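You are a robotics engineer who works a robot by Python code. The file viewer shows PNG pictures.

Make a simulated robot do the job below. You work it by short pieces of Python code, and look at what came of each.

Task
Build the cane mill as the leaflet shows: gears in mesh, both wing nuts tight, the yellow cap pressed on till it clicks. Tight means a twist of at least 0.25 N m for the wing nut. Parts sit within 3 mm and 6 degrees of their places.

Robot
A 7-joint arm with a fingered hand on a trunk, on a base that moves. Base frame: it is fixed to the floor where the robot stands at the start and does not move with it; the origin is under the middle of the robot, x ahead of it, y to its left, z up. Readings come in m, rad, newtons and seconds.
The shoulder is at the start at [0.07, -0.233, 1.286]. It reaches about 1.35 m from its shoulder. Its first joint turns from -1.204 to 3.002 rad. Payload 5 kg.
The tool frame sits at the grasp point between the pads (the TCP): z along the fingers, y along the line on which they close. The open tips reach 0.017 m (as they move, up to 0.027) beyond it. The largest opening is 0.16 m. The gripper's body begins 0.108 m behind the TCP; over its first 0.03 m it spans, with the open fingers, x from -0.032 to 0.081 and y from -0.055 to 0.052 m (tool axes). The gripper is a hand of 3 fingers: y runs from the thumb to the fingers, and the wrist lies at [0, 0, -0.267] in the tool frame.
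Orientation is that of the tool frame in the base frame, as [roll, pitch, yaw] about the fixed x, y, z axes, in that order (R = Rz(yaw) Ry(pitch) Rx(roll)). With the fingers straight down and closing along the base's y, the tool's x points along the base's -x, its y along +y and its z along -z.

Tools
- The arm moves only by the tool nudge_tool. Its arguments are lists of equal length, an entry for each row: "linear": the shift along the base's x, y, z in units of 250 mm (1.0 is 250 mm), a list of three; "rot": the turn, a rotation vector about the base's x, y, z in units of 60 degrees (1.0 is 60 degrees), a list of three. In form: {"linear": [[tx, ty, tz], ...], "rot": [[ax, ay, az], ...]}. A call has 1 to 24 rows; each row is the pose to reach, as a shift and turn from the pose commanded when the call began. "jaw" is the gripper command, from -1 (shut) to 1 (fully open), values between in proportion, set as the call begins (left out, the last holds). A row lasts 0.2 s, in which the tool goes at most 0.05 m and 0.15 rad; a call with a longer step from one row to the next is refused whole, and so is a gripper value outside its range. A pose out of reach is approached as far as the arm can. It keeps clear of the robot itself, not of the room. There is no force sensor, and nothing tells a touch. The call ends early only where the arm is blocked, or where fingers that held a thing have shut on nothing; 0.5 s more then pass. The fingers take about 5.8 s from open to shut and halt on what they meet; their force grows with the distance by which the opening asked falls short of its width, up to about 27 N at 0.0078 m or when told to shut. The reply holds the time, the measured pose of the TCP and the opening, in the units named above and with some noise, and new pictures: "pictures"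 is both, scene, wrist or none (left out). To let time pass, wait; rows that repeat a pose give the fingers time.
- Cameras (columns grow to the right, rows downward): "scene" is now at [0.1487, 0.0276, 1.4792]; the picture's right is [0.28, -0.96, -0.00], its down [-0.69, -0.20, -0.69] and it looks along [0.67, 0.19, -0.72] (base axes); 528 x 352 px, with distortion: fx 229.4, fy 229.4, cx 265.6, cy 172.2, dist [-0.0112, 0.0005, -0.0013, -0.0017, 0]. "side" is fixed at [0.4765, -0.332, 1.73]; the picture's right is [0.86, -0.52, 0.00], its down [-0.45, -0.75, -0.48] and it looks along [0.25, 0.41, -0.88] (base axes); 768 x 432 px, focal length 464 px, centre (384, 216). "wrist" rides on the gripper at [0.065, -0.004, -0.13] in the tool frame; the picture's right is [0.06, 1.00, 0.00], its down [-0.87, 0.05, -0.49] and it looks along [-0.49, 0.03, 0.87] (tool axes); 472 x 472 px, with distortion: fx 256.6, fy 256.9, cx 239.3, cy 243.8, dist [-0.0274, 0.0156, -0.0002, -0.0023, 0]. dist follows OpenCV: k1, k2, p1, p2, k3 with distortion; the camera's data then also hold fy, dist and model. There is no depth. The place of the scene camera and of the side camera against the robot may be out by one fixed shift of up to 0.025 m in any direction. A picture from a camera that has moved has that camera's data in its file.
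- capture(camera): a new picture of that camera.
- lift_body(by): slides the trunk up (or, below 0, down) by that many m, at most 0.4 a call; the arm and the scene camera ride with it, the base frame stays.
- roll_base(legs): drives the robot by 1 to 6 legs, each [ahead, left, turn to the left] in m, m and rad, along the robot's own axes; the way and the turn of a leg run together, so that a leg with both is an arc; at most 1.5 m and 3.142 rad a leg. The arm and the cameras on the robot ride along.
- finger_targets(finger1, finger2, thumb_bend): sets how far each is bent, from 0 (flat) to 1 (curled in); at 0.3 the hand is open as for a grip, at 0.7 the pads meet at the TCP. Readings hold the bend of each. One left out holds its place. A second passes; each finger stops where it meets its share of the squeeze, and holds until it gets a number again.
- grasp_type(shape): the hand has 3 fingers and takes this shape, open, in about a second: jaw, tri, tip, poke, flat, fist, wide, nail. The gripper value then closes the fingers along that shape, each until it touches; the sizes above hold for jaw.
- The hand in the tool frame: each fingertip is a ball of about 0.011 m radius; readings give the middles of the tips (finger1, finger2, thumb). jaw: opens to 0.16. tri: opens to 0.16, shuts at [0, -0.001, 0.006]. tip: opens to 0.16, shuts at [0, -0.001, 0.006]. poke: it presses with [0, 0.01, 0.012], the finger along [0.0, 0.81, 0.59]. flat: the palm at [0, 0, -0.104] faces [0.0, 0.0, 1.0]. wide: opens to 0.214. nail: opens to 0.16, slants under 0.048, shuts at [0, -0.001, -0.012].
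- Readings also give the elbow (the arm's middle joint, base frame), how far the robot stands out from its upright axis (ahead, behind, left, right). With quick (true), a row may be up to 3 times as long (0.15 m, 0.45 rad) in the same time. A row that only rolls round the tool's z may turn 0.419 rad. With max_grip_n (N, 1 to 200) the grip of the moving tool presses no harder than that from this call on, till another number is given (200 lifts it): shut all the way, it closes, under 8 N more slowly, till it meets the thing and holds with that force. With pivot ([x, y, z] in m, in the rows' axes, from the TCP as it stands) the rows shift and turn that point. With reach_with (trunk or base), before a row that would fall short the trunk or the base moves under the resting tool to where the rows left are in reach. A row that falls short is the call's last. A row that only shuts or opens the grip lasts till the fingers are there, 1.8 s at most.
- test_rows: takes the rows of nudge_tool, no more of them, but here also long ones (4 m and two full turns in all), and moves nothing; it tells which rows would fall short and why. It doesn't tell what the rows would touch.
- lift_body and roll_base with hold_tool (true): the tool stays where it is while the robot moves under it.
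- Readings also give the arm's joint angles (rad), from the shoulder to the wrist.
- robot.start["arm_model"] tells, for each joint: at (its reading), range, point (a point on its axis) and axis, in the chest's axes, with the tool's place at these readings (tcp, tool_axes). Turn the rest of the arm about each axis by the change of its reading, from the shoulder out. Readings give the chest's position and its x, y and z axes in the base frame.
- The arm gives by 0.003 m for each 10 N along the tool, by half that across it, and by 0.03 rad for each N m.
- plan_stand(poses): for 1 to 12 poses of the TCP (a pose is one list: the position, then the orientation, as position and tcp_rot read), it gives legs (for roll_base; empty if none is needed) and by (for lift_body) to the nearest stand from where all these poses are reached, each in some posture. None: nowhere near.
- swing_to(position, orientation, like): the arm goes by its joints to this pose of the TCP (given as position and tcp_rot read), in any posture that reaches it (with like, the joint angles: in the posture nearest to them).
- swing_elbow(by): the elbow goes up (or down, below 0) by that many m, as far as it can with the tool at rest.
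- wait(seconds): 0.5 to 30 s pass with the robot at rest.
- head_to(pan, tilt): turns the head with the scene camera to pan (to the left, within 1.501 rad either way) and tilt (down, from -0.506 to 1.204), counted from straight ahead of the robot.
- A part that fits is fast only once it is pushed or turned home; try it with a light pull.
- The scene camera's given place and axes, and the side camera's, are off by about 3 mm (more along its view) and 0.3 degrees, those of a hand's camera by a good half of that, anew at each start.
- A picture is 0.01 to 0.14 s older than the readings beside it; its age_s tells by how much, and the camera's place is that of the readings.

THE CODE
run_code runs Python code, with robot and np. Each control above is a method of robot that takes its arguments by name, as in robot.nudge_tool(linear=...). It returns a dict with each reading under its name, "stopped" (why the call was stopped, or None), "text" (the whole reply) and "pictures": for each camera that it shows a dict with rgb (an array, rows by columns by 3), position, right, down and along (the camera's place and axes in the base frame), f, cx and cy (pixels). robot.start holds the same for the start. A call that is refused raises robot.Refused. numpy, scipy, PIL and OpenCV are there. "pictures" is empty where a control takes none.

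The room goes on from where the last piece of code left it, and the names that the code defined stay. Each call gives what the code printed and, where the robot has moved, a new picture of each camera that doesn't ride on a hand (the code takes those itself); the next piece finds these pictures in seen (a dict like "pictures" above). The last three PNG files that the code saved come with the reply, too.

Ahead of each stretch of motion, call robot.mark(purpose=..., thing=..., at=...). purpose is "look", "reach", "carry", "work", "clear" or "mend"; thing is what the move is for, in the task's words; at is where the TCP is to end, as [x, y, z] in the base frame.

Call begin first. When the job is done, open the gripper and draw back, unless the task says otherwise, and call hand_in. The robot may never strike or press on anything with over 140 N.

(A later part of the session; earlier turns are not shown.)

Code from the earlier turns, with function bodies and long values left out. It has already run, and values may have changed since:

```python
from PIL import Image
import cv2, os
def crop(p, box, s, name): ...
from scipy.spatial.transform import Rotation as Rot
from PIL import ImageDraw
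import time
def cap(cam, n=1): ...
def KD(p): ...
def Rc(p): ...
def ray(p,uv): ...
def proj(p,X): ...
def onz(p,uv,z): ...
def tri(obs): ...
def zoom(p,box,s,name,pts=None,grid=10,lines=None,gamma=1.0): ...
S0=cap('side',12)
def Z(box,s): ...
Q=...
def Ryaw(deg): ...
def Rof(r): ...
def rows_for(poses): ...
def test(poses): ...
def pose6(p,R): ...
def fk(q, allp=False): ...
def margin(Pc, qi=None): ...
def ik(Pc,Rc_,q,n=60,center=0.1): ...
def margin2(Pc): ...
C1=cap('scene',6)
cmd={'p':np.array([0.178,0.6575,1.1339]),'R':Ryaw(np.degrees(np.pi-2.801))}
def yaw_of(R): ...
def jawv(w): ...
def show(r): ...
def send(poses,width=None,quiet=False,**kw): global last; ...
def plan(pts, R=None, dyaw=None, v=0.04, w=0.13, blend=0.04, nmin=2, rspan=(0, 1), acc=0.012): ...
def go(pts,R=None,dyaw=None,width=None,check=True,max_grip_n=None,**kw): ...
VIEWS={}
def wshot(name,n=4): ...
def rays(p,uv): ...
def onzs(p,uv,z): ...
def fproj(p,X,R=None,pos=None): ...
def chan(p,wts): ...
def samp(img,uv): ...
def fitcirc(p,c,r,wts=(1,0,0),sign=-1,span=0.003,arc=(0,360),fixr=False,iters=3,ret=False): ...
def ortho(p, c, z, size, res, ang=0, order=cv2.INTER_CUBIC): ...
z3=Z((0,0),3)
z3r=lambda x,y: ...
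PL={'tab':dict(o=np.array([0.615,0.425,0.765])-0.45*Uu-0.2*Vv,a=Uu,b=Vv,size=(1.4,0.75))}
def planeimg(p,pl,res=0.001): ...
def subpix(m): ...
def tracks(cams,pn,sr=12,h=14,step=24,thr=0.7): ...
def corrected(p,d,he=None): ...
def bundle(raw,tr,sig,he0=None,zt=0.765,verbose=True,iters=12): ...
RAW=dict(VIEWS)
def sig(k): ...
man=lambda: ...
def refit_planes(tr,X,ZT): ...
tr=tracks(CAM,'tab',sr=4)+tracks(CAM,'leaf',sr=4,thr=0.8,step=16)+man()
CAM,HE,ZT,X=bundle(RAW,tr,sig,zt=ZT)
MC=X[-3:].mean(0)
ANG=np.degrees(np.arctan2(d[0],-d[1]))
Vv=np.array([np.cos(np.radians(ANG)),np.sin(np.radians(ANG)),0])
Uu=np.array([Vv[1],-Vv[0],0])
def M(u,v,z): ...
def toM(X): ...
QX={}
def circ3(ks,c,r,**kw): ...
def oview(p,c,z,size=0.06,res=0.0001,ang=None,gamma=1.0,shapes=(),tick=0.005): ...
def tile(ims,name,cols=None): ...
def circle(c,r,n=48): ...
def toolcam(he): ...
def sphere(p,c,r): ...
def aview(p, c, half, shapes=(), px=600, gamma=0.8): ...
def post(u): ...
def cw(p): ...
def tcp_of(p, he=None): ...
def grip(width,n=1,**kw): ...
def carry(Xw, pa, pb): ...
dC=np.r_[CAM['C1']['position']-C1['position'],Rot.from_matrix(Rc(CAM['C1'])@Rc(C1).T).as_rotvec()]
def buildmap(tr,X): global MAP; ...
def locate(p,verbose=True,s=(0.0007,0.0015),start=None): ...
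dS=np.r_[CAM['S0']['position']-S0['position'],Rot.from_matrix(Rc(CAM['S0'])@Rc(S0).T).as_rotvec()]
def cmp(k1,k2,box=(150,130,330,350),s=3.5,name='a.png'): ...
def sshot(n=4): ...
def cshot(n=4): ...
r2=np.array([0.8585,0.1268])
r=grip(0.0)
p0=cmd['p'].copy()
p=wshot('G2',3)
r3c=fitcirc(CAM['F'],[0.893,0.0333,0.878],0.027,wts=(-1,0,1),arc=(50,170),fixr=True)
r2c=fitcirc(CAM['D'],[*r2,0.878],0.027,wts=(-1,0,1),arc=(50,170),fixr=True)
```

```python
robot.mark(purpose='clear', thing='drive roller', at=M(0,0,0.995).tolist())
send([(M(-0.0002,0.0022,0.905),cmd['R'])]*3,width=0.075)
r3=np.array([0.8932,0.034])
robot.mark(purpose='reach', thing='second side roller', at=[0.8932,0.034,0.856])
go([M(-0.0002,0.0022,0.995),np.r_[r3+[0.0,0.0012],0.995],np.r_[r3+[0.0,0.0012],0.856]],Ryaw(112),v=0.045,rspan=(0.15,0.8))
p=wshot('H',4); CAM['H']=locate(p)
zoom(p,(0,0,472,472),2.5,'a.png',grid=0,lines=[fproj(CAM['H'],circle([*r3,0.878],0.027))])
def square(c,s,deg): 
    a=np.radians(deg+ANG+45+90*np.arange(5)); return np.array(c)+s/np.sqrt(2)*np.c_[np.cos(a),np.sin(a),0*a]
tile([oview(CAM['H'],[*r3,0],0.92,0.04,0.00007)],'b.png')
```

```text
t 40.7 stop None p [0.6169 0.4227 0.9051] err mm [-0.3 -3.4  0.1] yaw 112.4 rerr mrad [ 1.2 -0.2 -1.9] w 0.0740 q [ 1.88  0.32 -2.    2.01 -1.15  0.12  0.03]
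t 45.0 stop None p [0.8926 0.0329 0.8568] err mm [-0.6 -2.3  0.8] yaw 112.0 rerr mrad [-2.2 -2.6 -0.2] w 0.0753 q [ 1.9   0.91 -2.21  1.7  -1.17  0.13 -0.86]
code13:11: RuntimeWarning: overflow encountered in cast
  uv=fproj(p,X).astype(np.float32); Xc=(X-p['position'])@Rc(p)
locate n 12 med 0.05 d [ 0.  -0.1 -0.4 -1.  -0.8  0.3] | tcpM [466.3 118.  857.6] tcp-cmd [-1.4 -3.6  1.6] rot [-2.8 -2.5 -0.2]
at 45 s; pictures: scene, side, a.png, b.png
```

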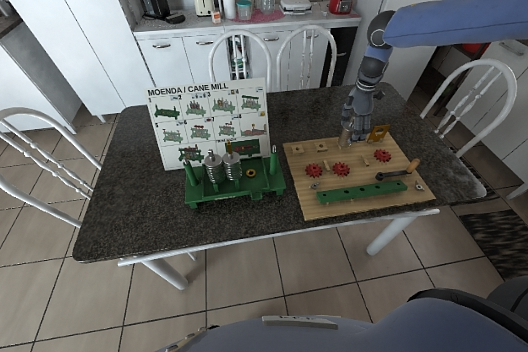

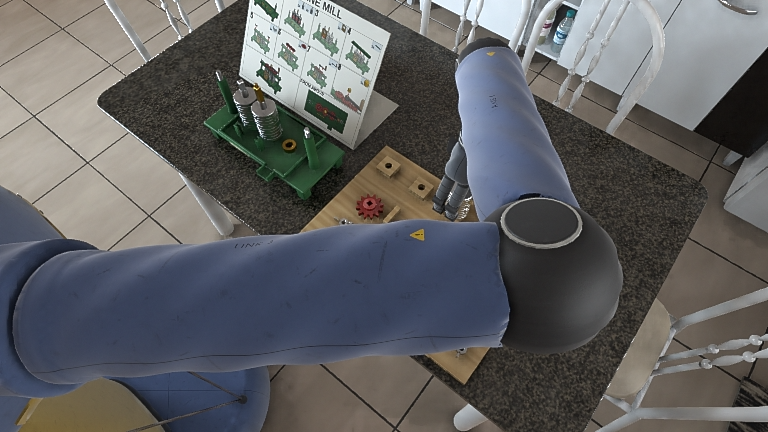

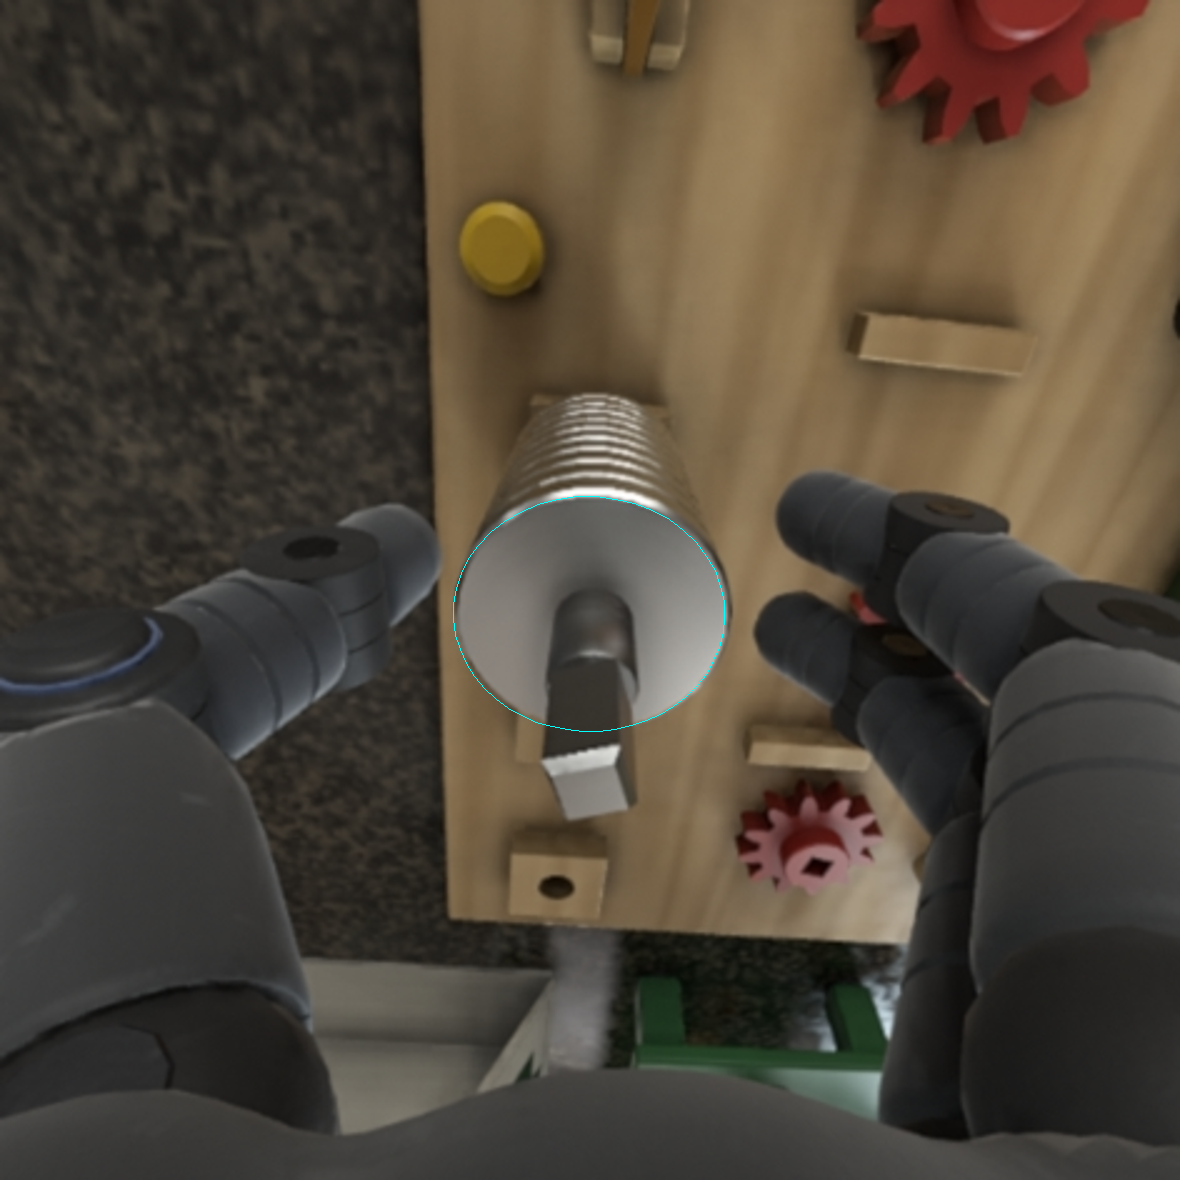

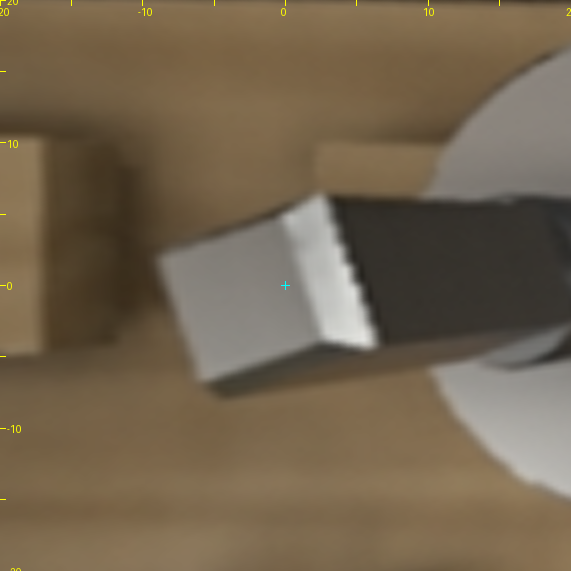

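```python
import warnings; warnings.filterwarnings('ignore')
cmd['p']+=np.array([-0.0006,-0.0016,0.0003])
r3=fitcirc(CAM['H'],[*r3,0.878],0.027,wts=(0,0,1),fixr=True,span=0.0015)[0][:2]; print(r3,toM([*r3,0]))
send([(cmd['p']-0.0008*Uu+0.001*Vv,cmd['R'])],width=0.0,quiet=True); r=grip(0.0); print(r['fingertips'])
robot.mark(purpose='carry', thing='second side roller', at=M(0.058,0,0.899).tolist())
p0=cmd['p'].copy()
go([np.r_[p0[:2],0.99],M(0.10,0.085,0.99),M(0.061,0.001,0.99),M(0.0585,0.0,0.93)],Ryaw(108.3),v=0.035,acc=0.007,rspan=(0.2,0.8))
p=wshot('I',3); CAM['I']=locate(p)
for z in (0.878,0.772): print(toM(carry([*r3,z],CAM['H'],CAM['I'])))
cmp('H','I')
```

```text
[0.8932 0.0323] [0.4662 0.1195 0.    ]
t 46.5 stop None p [0.8928 0.0335 0.8569] err mm [-0.4 -1.2  0.6] yaw 112.0 rerr mrad [-0.9 -3.2 -0.2] w 0.0488 q [ 1.89  0.91 -2.21  1.7  -1.17  0.14 -0.86]
[[0.0144, 0.0342, 0.0073], [-0.0143, 0.032, 0.0061], [-0.0001, -0.0398, 0.004]]
t 51.5 stop None p [0.636  0.3704 0.9295] err mm [-0.1 -0.1 -0.5] yaw 108.3 rerr mrad [-1.1  0.2 -0.6] w 0.0449 q [ 1.93  0.43 -2.01  2.07 -1.17  0.14  0.05]
locate n 145 med 0.09 d [ 0.1  0.2 -0.8  0.4  1.5 -0.1] | tcpM [ 58.4   0.3 929.5] tcp-cmd [ 0.2  0.2 -0.5] rot [-2.2 -0.2 -0.7]
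[0.0584 0.0019 0.9498]
[0.0582 0.0017 0.8438]
at 52 s; pictures: scene, side, a.png
```

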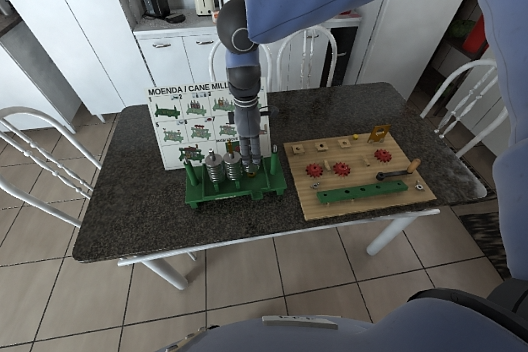

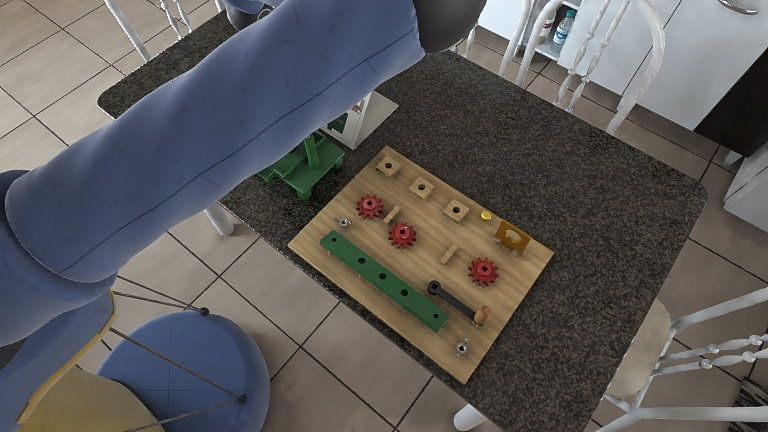

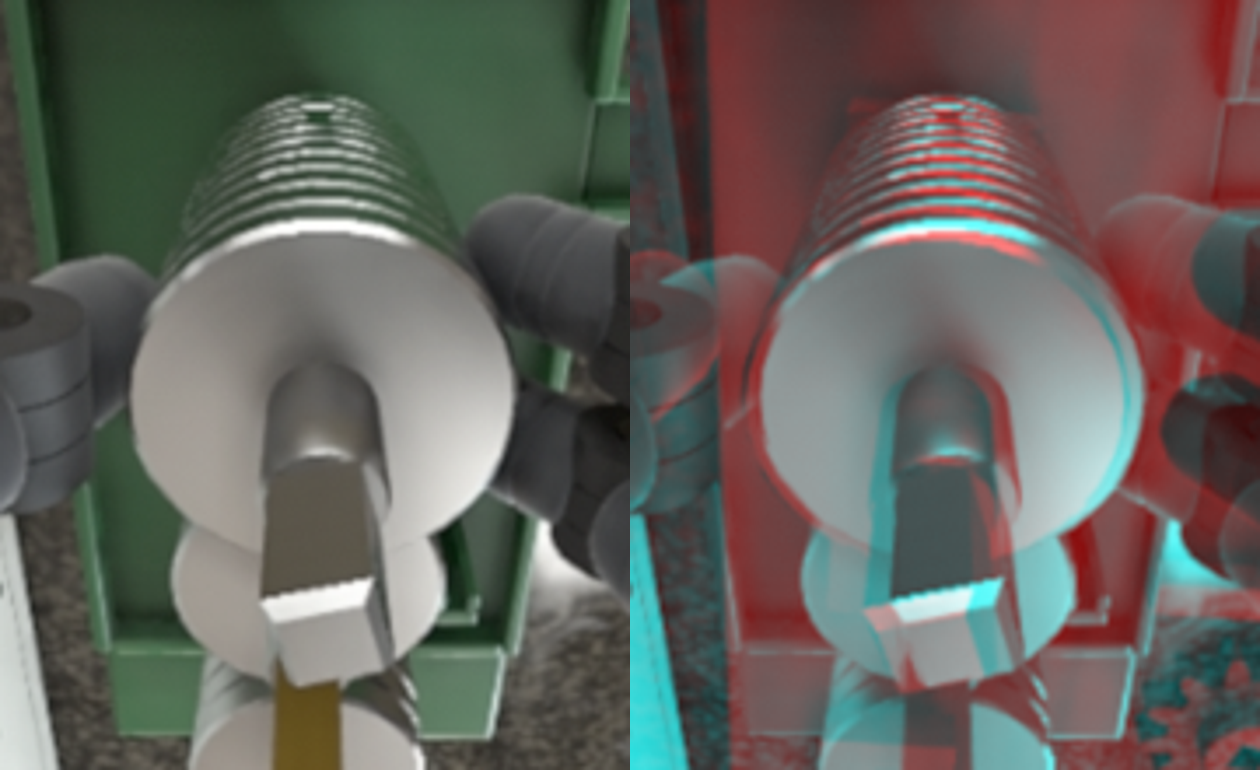

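```python
go([M(0.058,-0.0006,0.922),M(0.0575,0.0,0.8975)],v=0.006,acc=0.003)
p=wshot('I2',3); CAM['I2']=locate(p)
for z in (0.878,0.772): print(toM(carry([*r3,z],CAM['H'],CAM['I2'])))
cmp('I','I2')
# feed slots and plate
def Mc(X): return np.round(toM(X)*1000,1)
zE=Z((0,0),2)
tile([oview(CAM[k],M(-0.029,-0.04,0),0.852,(0.11,0.04),0.00015,gamma=0.6) for k in ['A','B','C','E','E4','W0']],'b.png',2)
pc=(QX['plateTL']+QX['plateTR'])/2
def vview(p,c,a,b,size,res,gamma=0.8,tick=0.005):
    n=(int(size[0]/res),int(size[1]/res)); jj,ii=np.meshgrid(np.arange(n[0]),np.arange(n[1]))
    X=np.array(c)+((jj-n[0]/2+0.5)*res)[...,None]*a-((ii-n[1]/2+0.5)*res)[...,None]*np.array(b); uv=fproj(p,X).astype(np.float32)
    im=Image.fromarray((255*(cv2.remap(p['rgb'],uv[...,0],uv[...,1],cv2.INTER_CUBIC)/255.)**gamma).astype(np.uint8)); d=ImageDraw.Draw(im); w_,h=im.size
    for t in np.arange(-60,61):
        x=w_/2+t*tick/res; y=h/2-t*tick/res
        d.line([(x,0),(x,5)],fill=(255,255,0)); d.line([(0,y),(5,y)],fill=(255,255,0))
        if t%2==0: d.text((x-5,6),'%d'%round(t*tick*1000),fill=(255,255,0)); d.text((7,y-5),'%d'%round(t*tick*1000),fill=(255,255,0))
    return im
Zz=np.array([0,0,1.])
tile([vview(CAM[k],np.r_[pc[:2],0.82],Uu,Zz,(0.1,0.13),0.00022) for k in ['S0','C0']],'c.png')
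```

```text
t 53.3 stop None p [0.6355 0.3723 0.899 ] err mm [-0.2  0.9  1.5] yaw 108.2 rerr mrad [-3.  -0.4 -1.6] w 0.0449 q [ 1.88  0.42 -2.03  2.06 -1.16  0.1   0.05]
locate n 121 med 0.09 d [-0.4  0.7 -1.2 -0.3 -0.2  1.1] | tcpM [ 56.6   0.  899.2] tcp-cmd [-0.3  0.8  1.7] rot [-3.3 -1.3 -1.2]
[0.0566 0.0016 0.9196]
[0.0566 0.0015 0.8136]
at 53 s; pictures: scene, side, a.png, b.png, c.png
```

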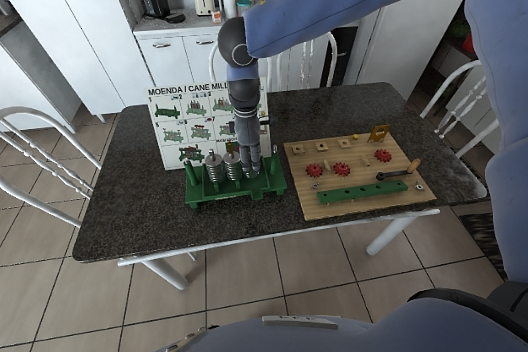

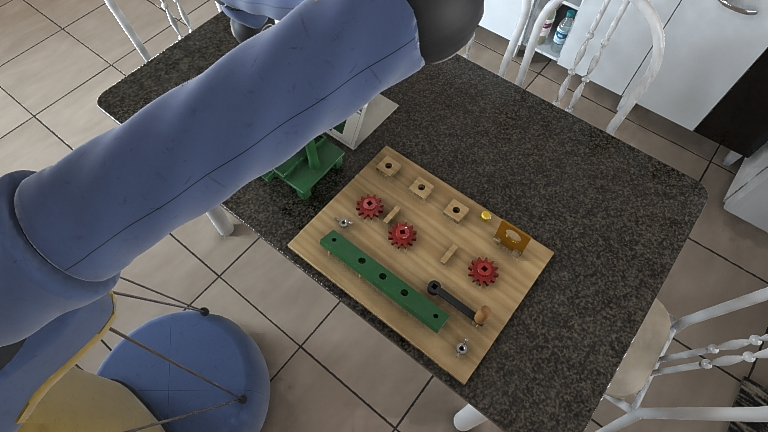

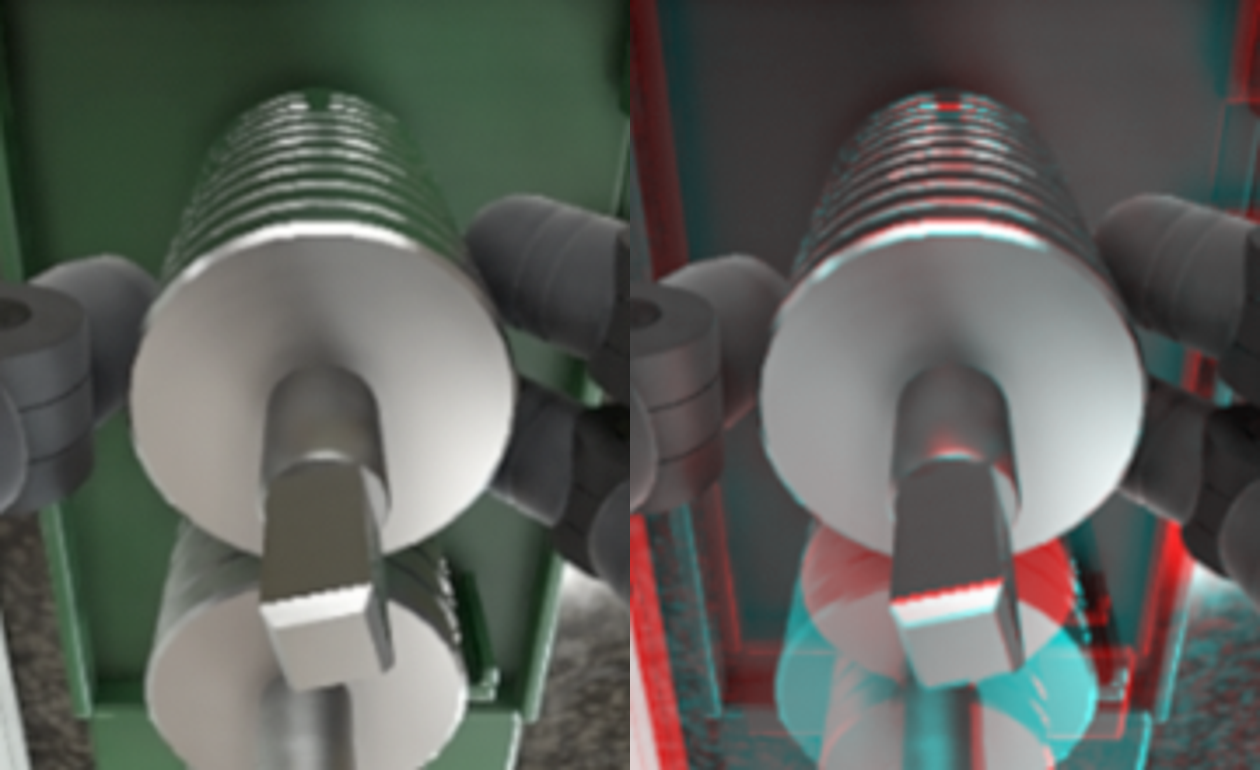

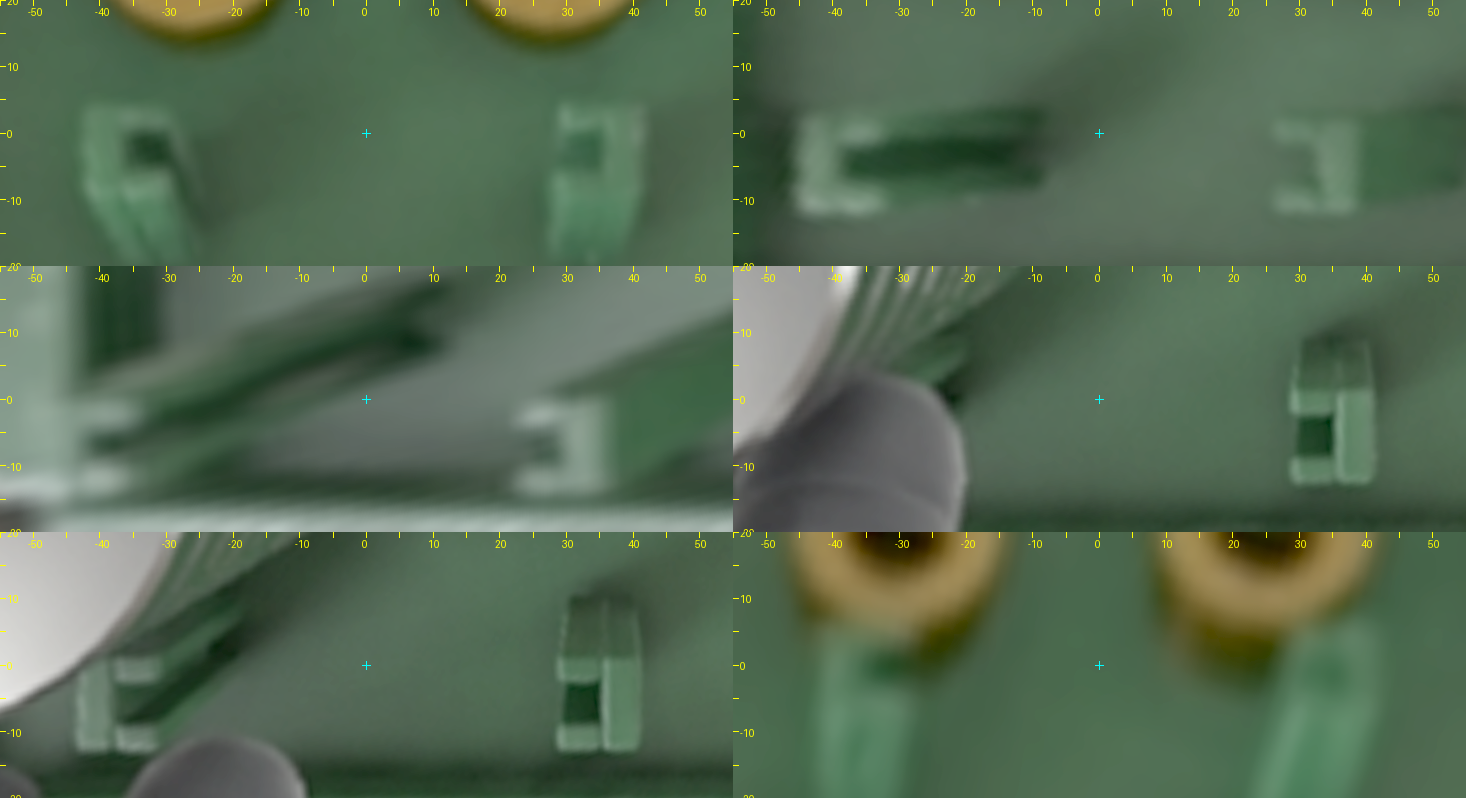

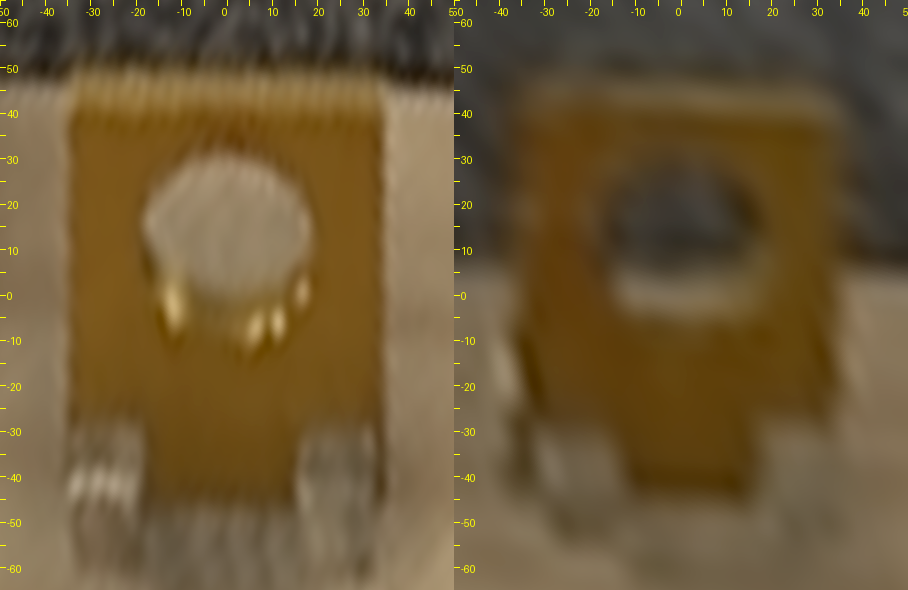

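```python
robot.mark(purpose='clear', thing='second side roller', at=M(0.058,0,0.995).tolist())
send([(M(0.0575,0.0,0.899),cmd['R'])]*3,width=0.075)
p=wshot('I3',3); CAM['I3']=locate(p)
robot.mark(purpose='reach', thing='feed plate', at=M(0.606,0.117,0.862).tolist())
poses=plan([M(0.0575,0,1.0),M(0.25,0.04,1.0),M(0.606,0.117,0.94),M(0.606,0.117,0.895)],Ryaw(111),v=0.045,rspan=(0.15,0.8))
print(len(poses)); k=next(i for i,(p_,_) in enumerate(poses) if toM(p_)[0]>0.07)
send(poses[:k]); p=wshot('J',3); CAM['J']=locate(p)
go([M(0.25,0.04,1.0),M(0.606,0.117,0.94),M(0.606,0.117,0.895)],Ryaw(111),v=0.045,width=0.03)
p=wshot('K',4); CAM['K']=locate(p)
zoom(VIEWS['J'],(0,0,472,472),2.5,'a.png',grid=0); zoom(p,(0,0,472,472),2.5,'b.png',grid=0)
```

```text
t 54.4 stop None p [0.6356 0.3718 0.8989] err mm [-0.1  0.4 -0.1] yaw 108.3 rerr mrad [-1.1  0.2 -0.6] w 0.0739 q [ 1.88  0.42 -2.03  2.06 -1.16  0.1   0.05]
locate n 132 med 0.10 d [-1.   1.2 -0.1  2.5  1.4  1.3] | tcpM [ 57.1  -0.1 899.1] tcp-cmd [-0.2  0.3  0.1] rot [-2.7 -0.5 -0.7]
19
t 55.7 stop None p [0.643  0.3618 0.9919] err mm [1.  0.1 0.5] yaw 108.2 rerr mrad [ 0.5 -1.5 -1.6] w 0.0750 q [ 2.    0.46 -1.97  2.08 -1.21  0.24  0.04]
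locate n 213 med 0.09 d [ 0.4  0.3 -0.9  0.8  0.1 -0.8] | tcpM [ 68.7   3.2 992.6] tcp-cmd [0.7 0.4 1.2] rot [ 1.3 -1.4 -1.4]
t 59.4 stop None p [ 0.9406 -0.0994  0.8952] err mm [-0.1 -0.2  0.2] yaw 110.8 rerr mrad [ 0.7  0.9 -2.7] w 0.0303 q [ 1.98  1.03 -2.26  1.56 -1.23  0.2  -1.1 ]
locate n 15 med 0.06 d [-0.5 -0.9  0.1  0.   1.2  0.1] | tcpM [605.6 116.  895. ] tcp-cmd [-1.1  0.  -0. ] rot [ 0.5  1.2 -1.9]
at 59 s; pictures: scene, side, a.png, b.png
```

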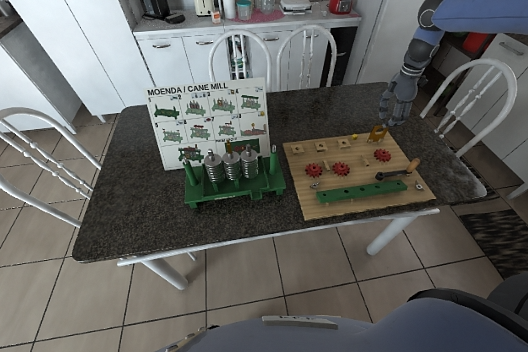

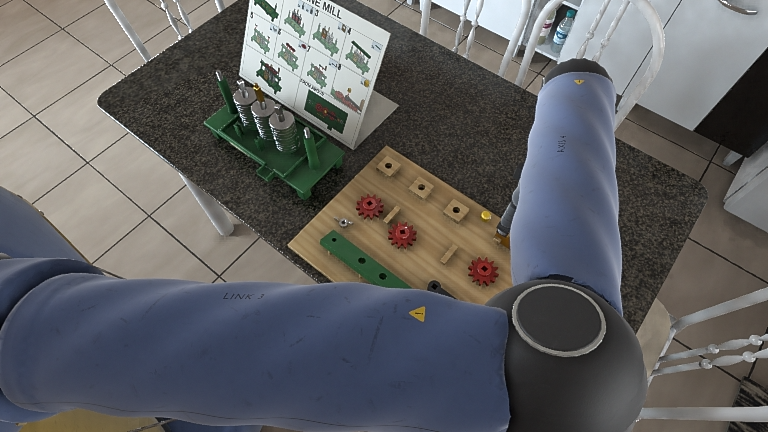

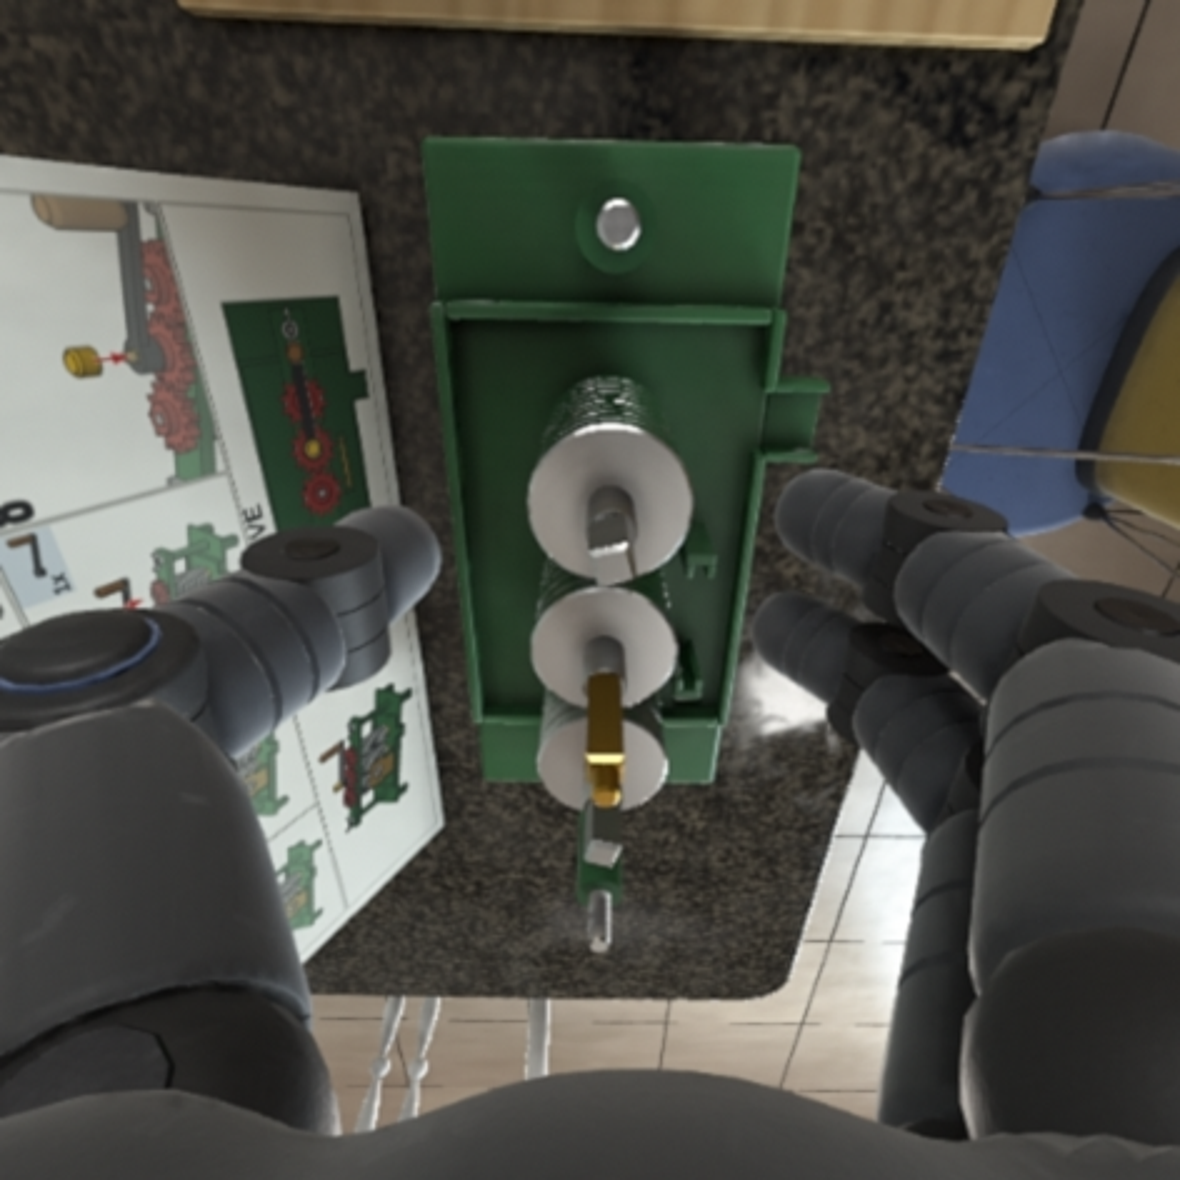

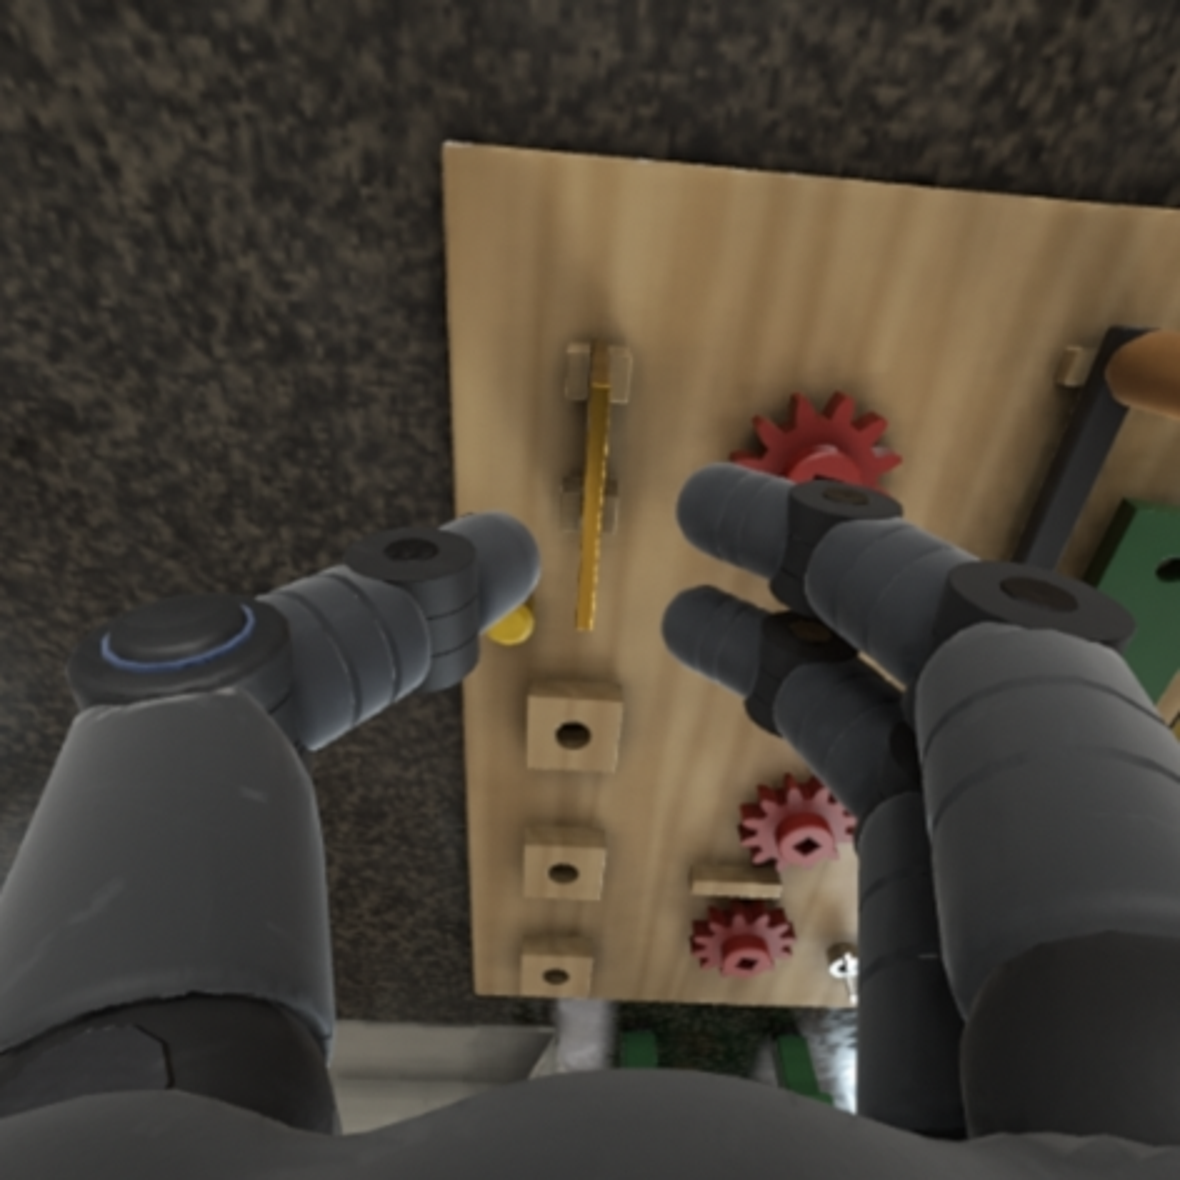

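```python
def rebundle(keys):
    global CAM,HE,ZT,X,tr,MC,ANG,Uu,Vv,dS,dC
    raw={k:(VIEWS[k] if k in VIEWS else RAW[k]) for k in keys}; cams={k:CAM[k] for k in keys}
    PL['tab']['o'][2]=ZT
    tr=tracks(cams,'tab',sr=4,step=20)+tracks(cams,'leaf',sr=4,thr=0.8,step=16)+man()
    c,HE,ZT,X=bundle(raw,tr,sig,zt=ZT); CAM.update(c)
    refit_planes(tr,X,ZT); cams={k:CAM[k] for k in keys}
    tr=tracks(cams,'tab',sr=3,step=20)+tracks(cams,'leaf',sr=3,thr=0.8,step=16)+man()
    c,HE,ZT,X=bundle(raw,tr,sig,zt=ZT,verbose=False); CAM.update(c)
    MC=X[-3:].mean(0); d=X[-1]-X[-3]; ANG=np.degrees(np.arctan2(d[0],-d[1])); print(MC,ANG,np.linalg.norm(d)/2,ZT,np.round(HE*1000,2))
    Vv=np.array([np.cos(np.radians(ANG)),np.sin(np.radians(ANG)),0]); Uu=np.array([Vv[1],-Vv[0],0])
    dS=np.r_[CAM['S0']['position']-S0['position'],Rot.from_matrix(Rc(CAM['S0'])@Rc(S0).T).as_rotvec()]
    dC=np.r_[CAM['C1']['position']-C1['position'],Rot.from_matrix(Rc(CAM['C1'])@Rc(C1).T).as_rotvec()]
    buildmap(tr,X); print({k:len(v) for k,v in MAP.items()})
t0=time.time()
rebundle(['A','B','C','W0','W1','S0','C0','C1','D','E','E4','F','G','H','I','I3','J','K']); print(time.time()-t0)
z25=Z((0,0),2.5)
for nm,ob in {'TR':[(CAM['K'],z25(600,387)),(CAM['S0'],Q['plateTR'][0])],'TL':[(CAM['K'],z25(585,629)),(CAM['S0'],Q['plateTL'][0])],'boardBR':[(CAM['K'],z25(443,143)),(CAM['S0'],Q['bBR'][0])],'boardBL':[(CAM['K'],z25(474,994)),(CAM['H'],z25(449,917)),(CAM['F'],z25(455,773)),(CAM['C'],z3(543,536))]}.items():
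    x,e=tri(ob); print(nm,Mc(x),e)
tile([oview(CAM['K'],M(0.606,0.117,0),0.862,(0.1,0.03),0.0001),oview(CAM['K'],M(0.606,0.117,0),0.772,(0.1,0.03),0.0001),oview(CAM['H'],M(0.606,0.117,0),0.772,(0.1,0.03),0.0001)],'a.png',1)
tile([oview(CAM[k],M(-0.029,-0.044,0),z,(0.1,0.03),0.00014,gamma=0.6) for k in ['E','E4','G','J'] for z in (0.8568,0.8168)],'b.png',2)
```

```text
he [-1.36  1.31  0.48 -3.64  2.2  -1.05] +- [0.36 0.88 1.48 0.41 0.52 0.7 ] zt 0.7627
A 368 med 0.06 [-0.9  0.3  0.7 -0.3  1.4  0.8]
B 355 med 0.05 [ 0.3  0.8 -0.5 -0.4 -1.8 -1.2]
C 354 med 0.06 [ 0.3 -0.6  0.9  0.1 -0.5 -0. ]
W0 422 med 0.06 [ 1.  -1.  -0.7  1.4  0.5 -0.1]
W1 309 med 0.05 [ 0.2 -0.4 -0.  -0.3  1.4 -0.9]
S0 560 med 0.05 [-0.6 -4.4 -9.9  1.3 -1.5 -0.1]
C0 513 med 0.09 [-4.7 -6.1 -6.6 -3.1  0.2  0.6]
C1 575 med 0.07 [-4.9 -5.5 -6.1 -3.3  0.3  0.7]
D 67 med 0.05 [-0.2 -0.4 -0.4  0.1  1.3  0.7]
E 176 med 0.05 [-0.1  0.3  0.2  0.9  1.3 -0.1]
E4 156 med 0.04 [ 0.4 -0.5  0.4  0.8  0.3  0.2]
F 72 med 0.06 [-0.8 -0.3  0.4 -0.7  1.1  1. ]
G 169 med 0.05 [-0.3  0.8 -0.2  0.5  1.1 -0.5]
H 75 med 0.03 [ 0.6  0.6 -0.5 -0.8 -2.9  1.4]
I 187 med 0.04 [ 0.4 -0.3 -0.5 -0.2  0.8 -0.4]
I3 155 med 0.05 [-0.6  0.6  0.2  2.   0.8  1.1]
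J 238 med 0.05 [ 0.5 -0.2 -0.7  0.2 -0.9 -1.1]
K 120 med 0.02 [-0.2 -0.5  0.2  0.3 -0.4 -0.3]
[0.6159 0.4254 0.8317] 21.009314844888728 0.0579201279229428 0.7627099721218187 [-1.38  1.28  0.46 -3.64  2.16 -1.11]
{'tab': 679, 'leaf': 214}
19.67575740814209
TR [638.7 117.8 863.2] [array([-0.26,  0.86]), array([0.17, 0.2 ])]
TL [570.8 117.9 864. ] [array([ 0.04, -0.05]), array([-0.  , -0.02])]
boardBR [694.9 170.8 776. ] [array([-0.03, -0.16]), array([-0.05, -0.02])]
boardBL [215.9 177.7 773.5] [array([ 0.26, -0.25]), array([-0.16,  0.09]), array([-0.01,  0.31]), array([-0.17, -0.12])]
at 59 s; pictures: a.png, b.png
```

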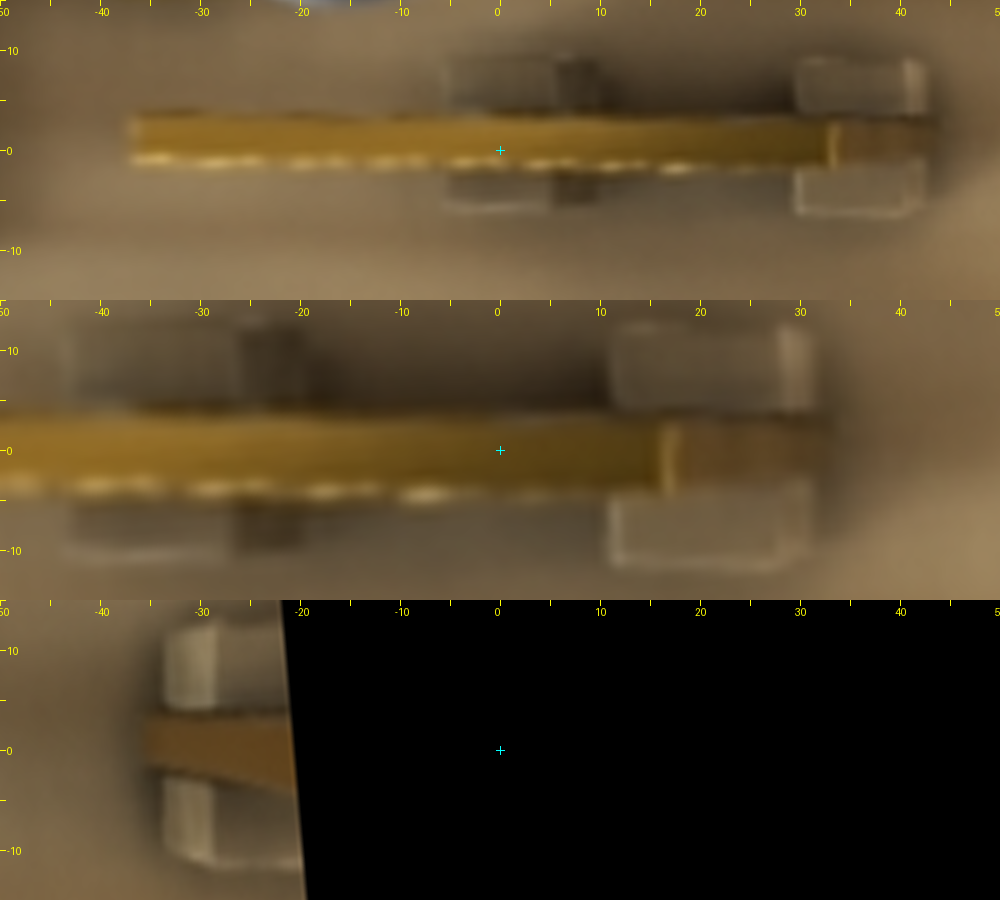

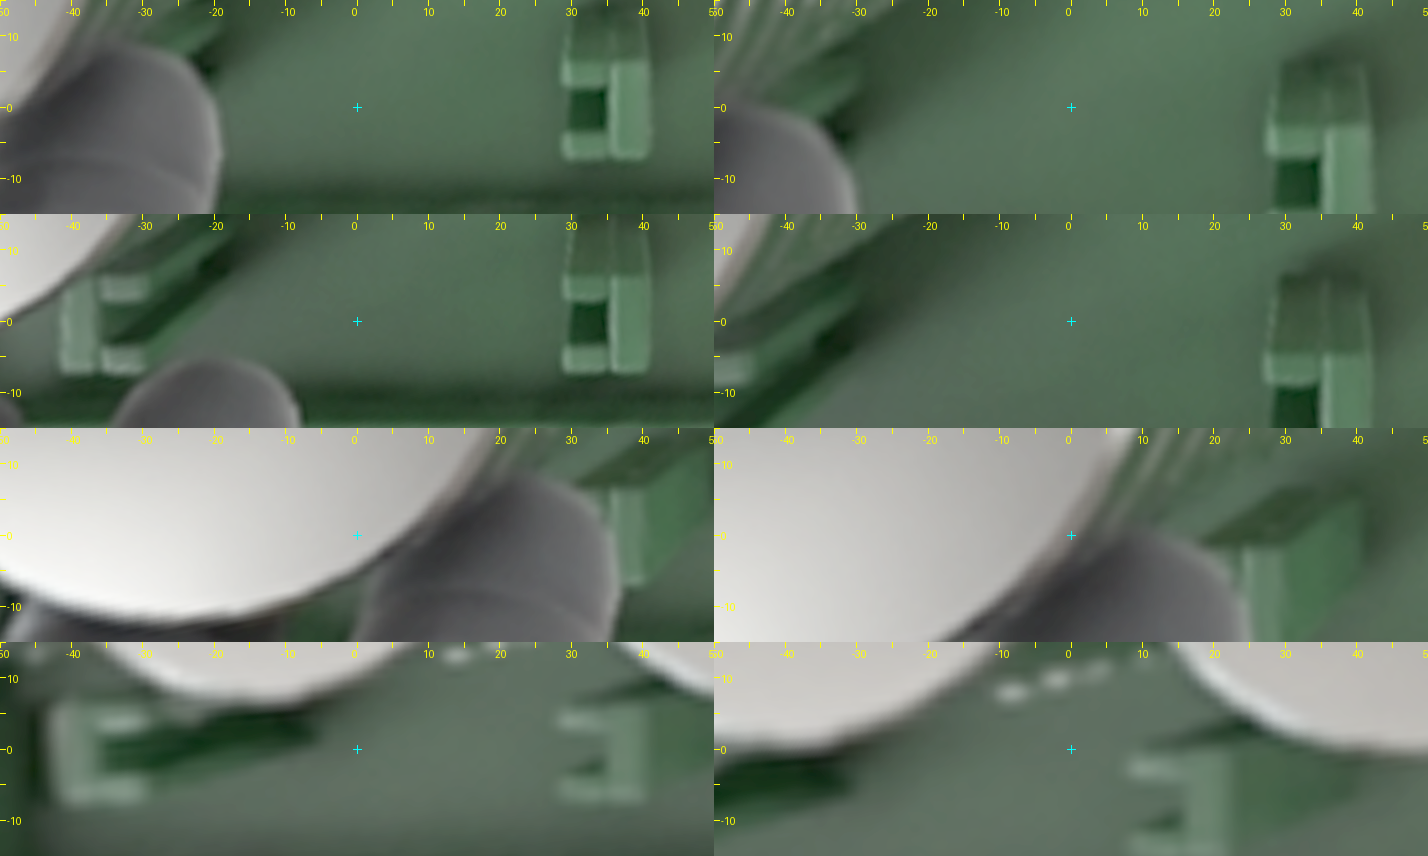

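```python
go([M(0.6048,0.1178,0.8625)],Ryaw(110.7),v=0.012,acc=0.005,width=0.02)
p=wshot('K1',3); CAM['K1']=locate(p)
r=grip(0.0); print(r['fingertips'])
p=wshot('K2',3); CAM['K2']=locate(p)
cmp('K1','K2',box=(170,130,320,330),s=4.5)
```

```text
t 61.1 stop None p [ 0.9433 -0.0969  0.8624] err mm [ 0.6  0.1 -0.1] yaw 110.8 rerr mrad [0.7 0.9 2.5] w 0.0203 q [ 1.92  1.02 -2.26  1.54 -1.19  0.19 -1.1 ]
locate n 66 med 0.04 d [ 0.6  0.1 -0.2  0.3 -2.   0.7] | tcpM [604.7 118.4 862.6] tcp-cmd [0.5 0.3 0.1] rot [ 0.2 -1.   2.8]
t 63.3 stop None p [ 0.9425 -0.0977  0.8625] err mm [-0.2 -0.7  0. ] yaw 110.8 rerr mrad [ 1.1 -0.2  2.5] w 0.0013 q [ 1.93  1.02 -2.26  1.54 -1.19  0.19 -1.1 ]
[[0.0157, 0.011, 0.0065], [-0.0147, 0.0106, 0.0053], [-0.0001, -0.0101, 0.0036]]
locate n 58 med 0.04 d [ 0.5 -0.2  0.1  0.3 -0.   0.8] | tcpM [604.5 118.4 863.4] tcp-cmd [0.4 0.4 0.9] rot [ 0.4 -1.3  2.3]
at 63 s; pictures: scene, side, a.png
```

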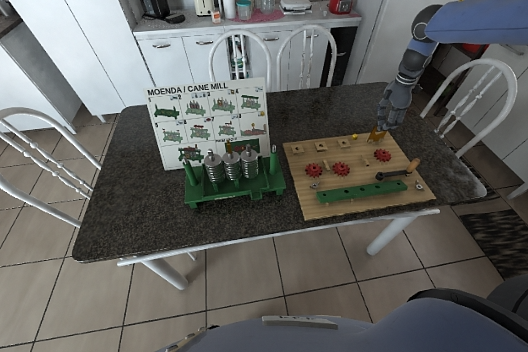

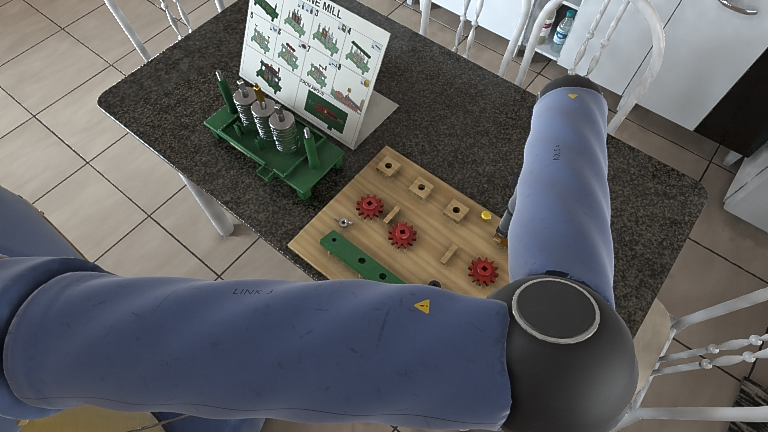

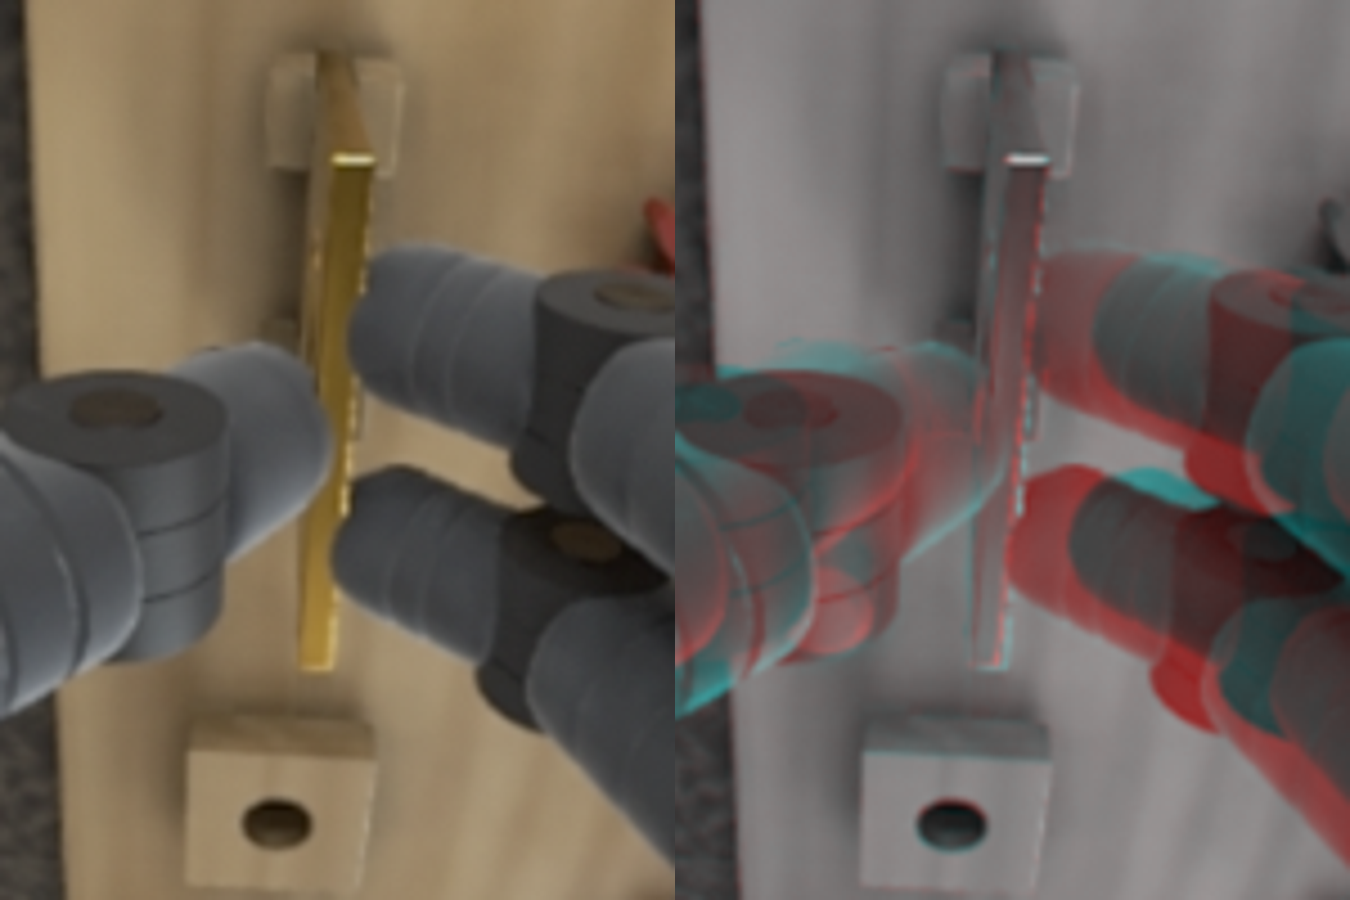

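```python
robot.mark(purpose='carry', thing='feed plate', at=M(-0.029,-0.0443,0.918).tolist())
p0=cmd['p'].copy()
go([np.r_[p0[:2],0.95],M(0.2,-0.05,1.025),M(-0.029,-0.05,1.025),M(-0.029,-0.046,0.958)],Ryaw(111),v=0.04,acc=0.007,rspan=(0.2,0.8),blend=0.025)
p=wshot('L',4); CAM['L']=locate(p); print(last['fingertips'])
cmp('K2','L',box=(170,130,320,330),s=4.5)
sd1=sshot(); s=cshot()
tile([aview(sd1,M(-0.029,-0.044,0.89),0.08,[],600),aview(s,M(-0.029,-0.044,0.9),0.08,[],600)],'b.png')
```

```text
t 66.9 stop None p [0.7204 0.1357 1.0038] err mm [-1.5  0.2 -1.1] yaw 110.9 rerr mrad [1.7 1.3 0.9] w 0.0012 q [ 2.14  0.86 -2.14  2.14 -1.28  0.23 -0.38]
t 70.6 stop None p [0.5645 0.4356 0.9585] err mm [ 1.9 -0.4  0.5] yaw 110.9 rerr mrad [ 1.7  1.3 -1.7] w 0.0012 q [ 1.96  0.28 -1.96  2.1  -1.15  0.19  0.2 ]
locate n 167 med 0.06 d [-0.3 -0.3  0.3  0.2 -0.9  0.2] | tcpM [-27.9 -45.3 959. ] tcp-cmd [ 1.  -0.8  1. ] rot [ 1.1 -0.8 -2.9]
[[0.0157, 0.011, 0.0065], [-0.0147, 0.0106, 0.0053], [-0.0001, -0.0101, 0.0036]]
at 71 s; pictures: scene, side, a.png, b.png
```

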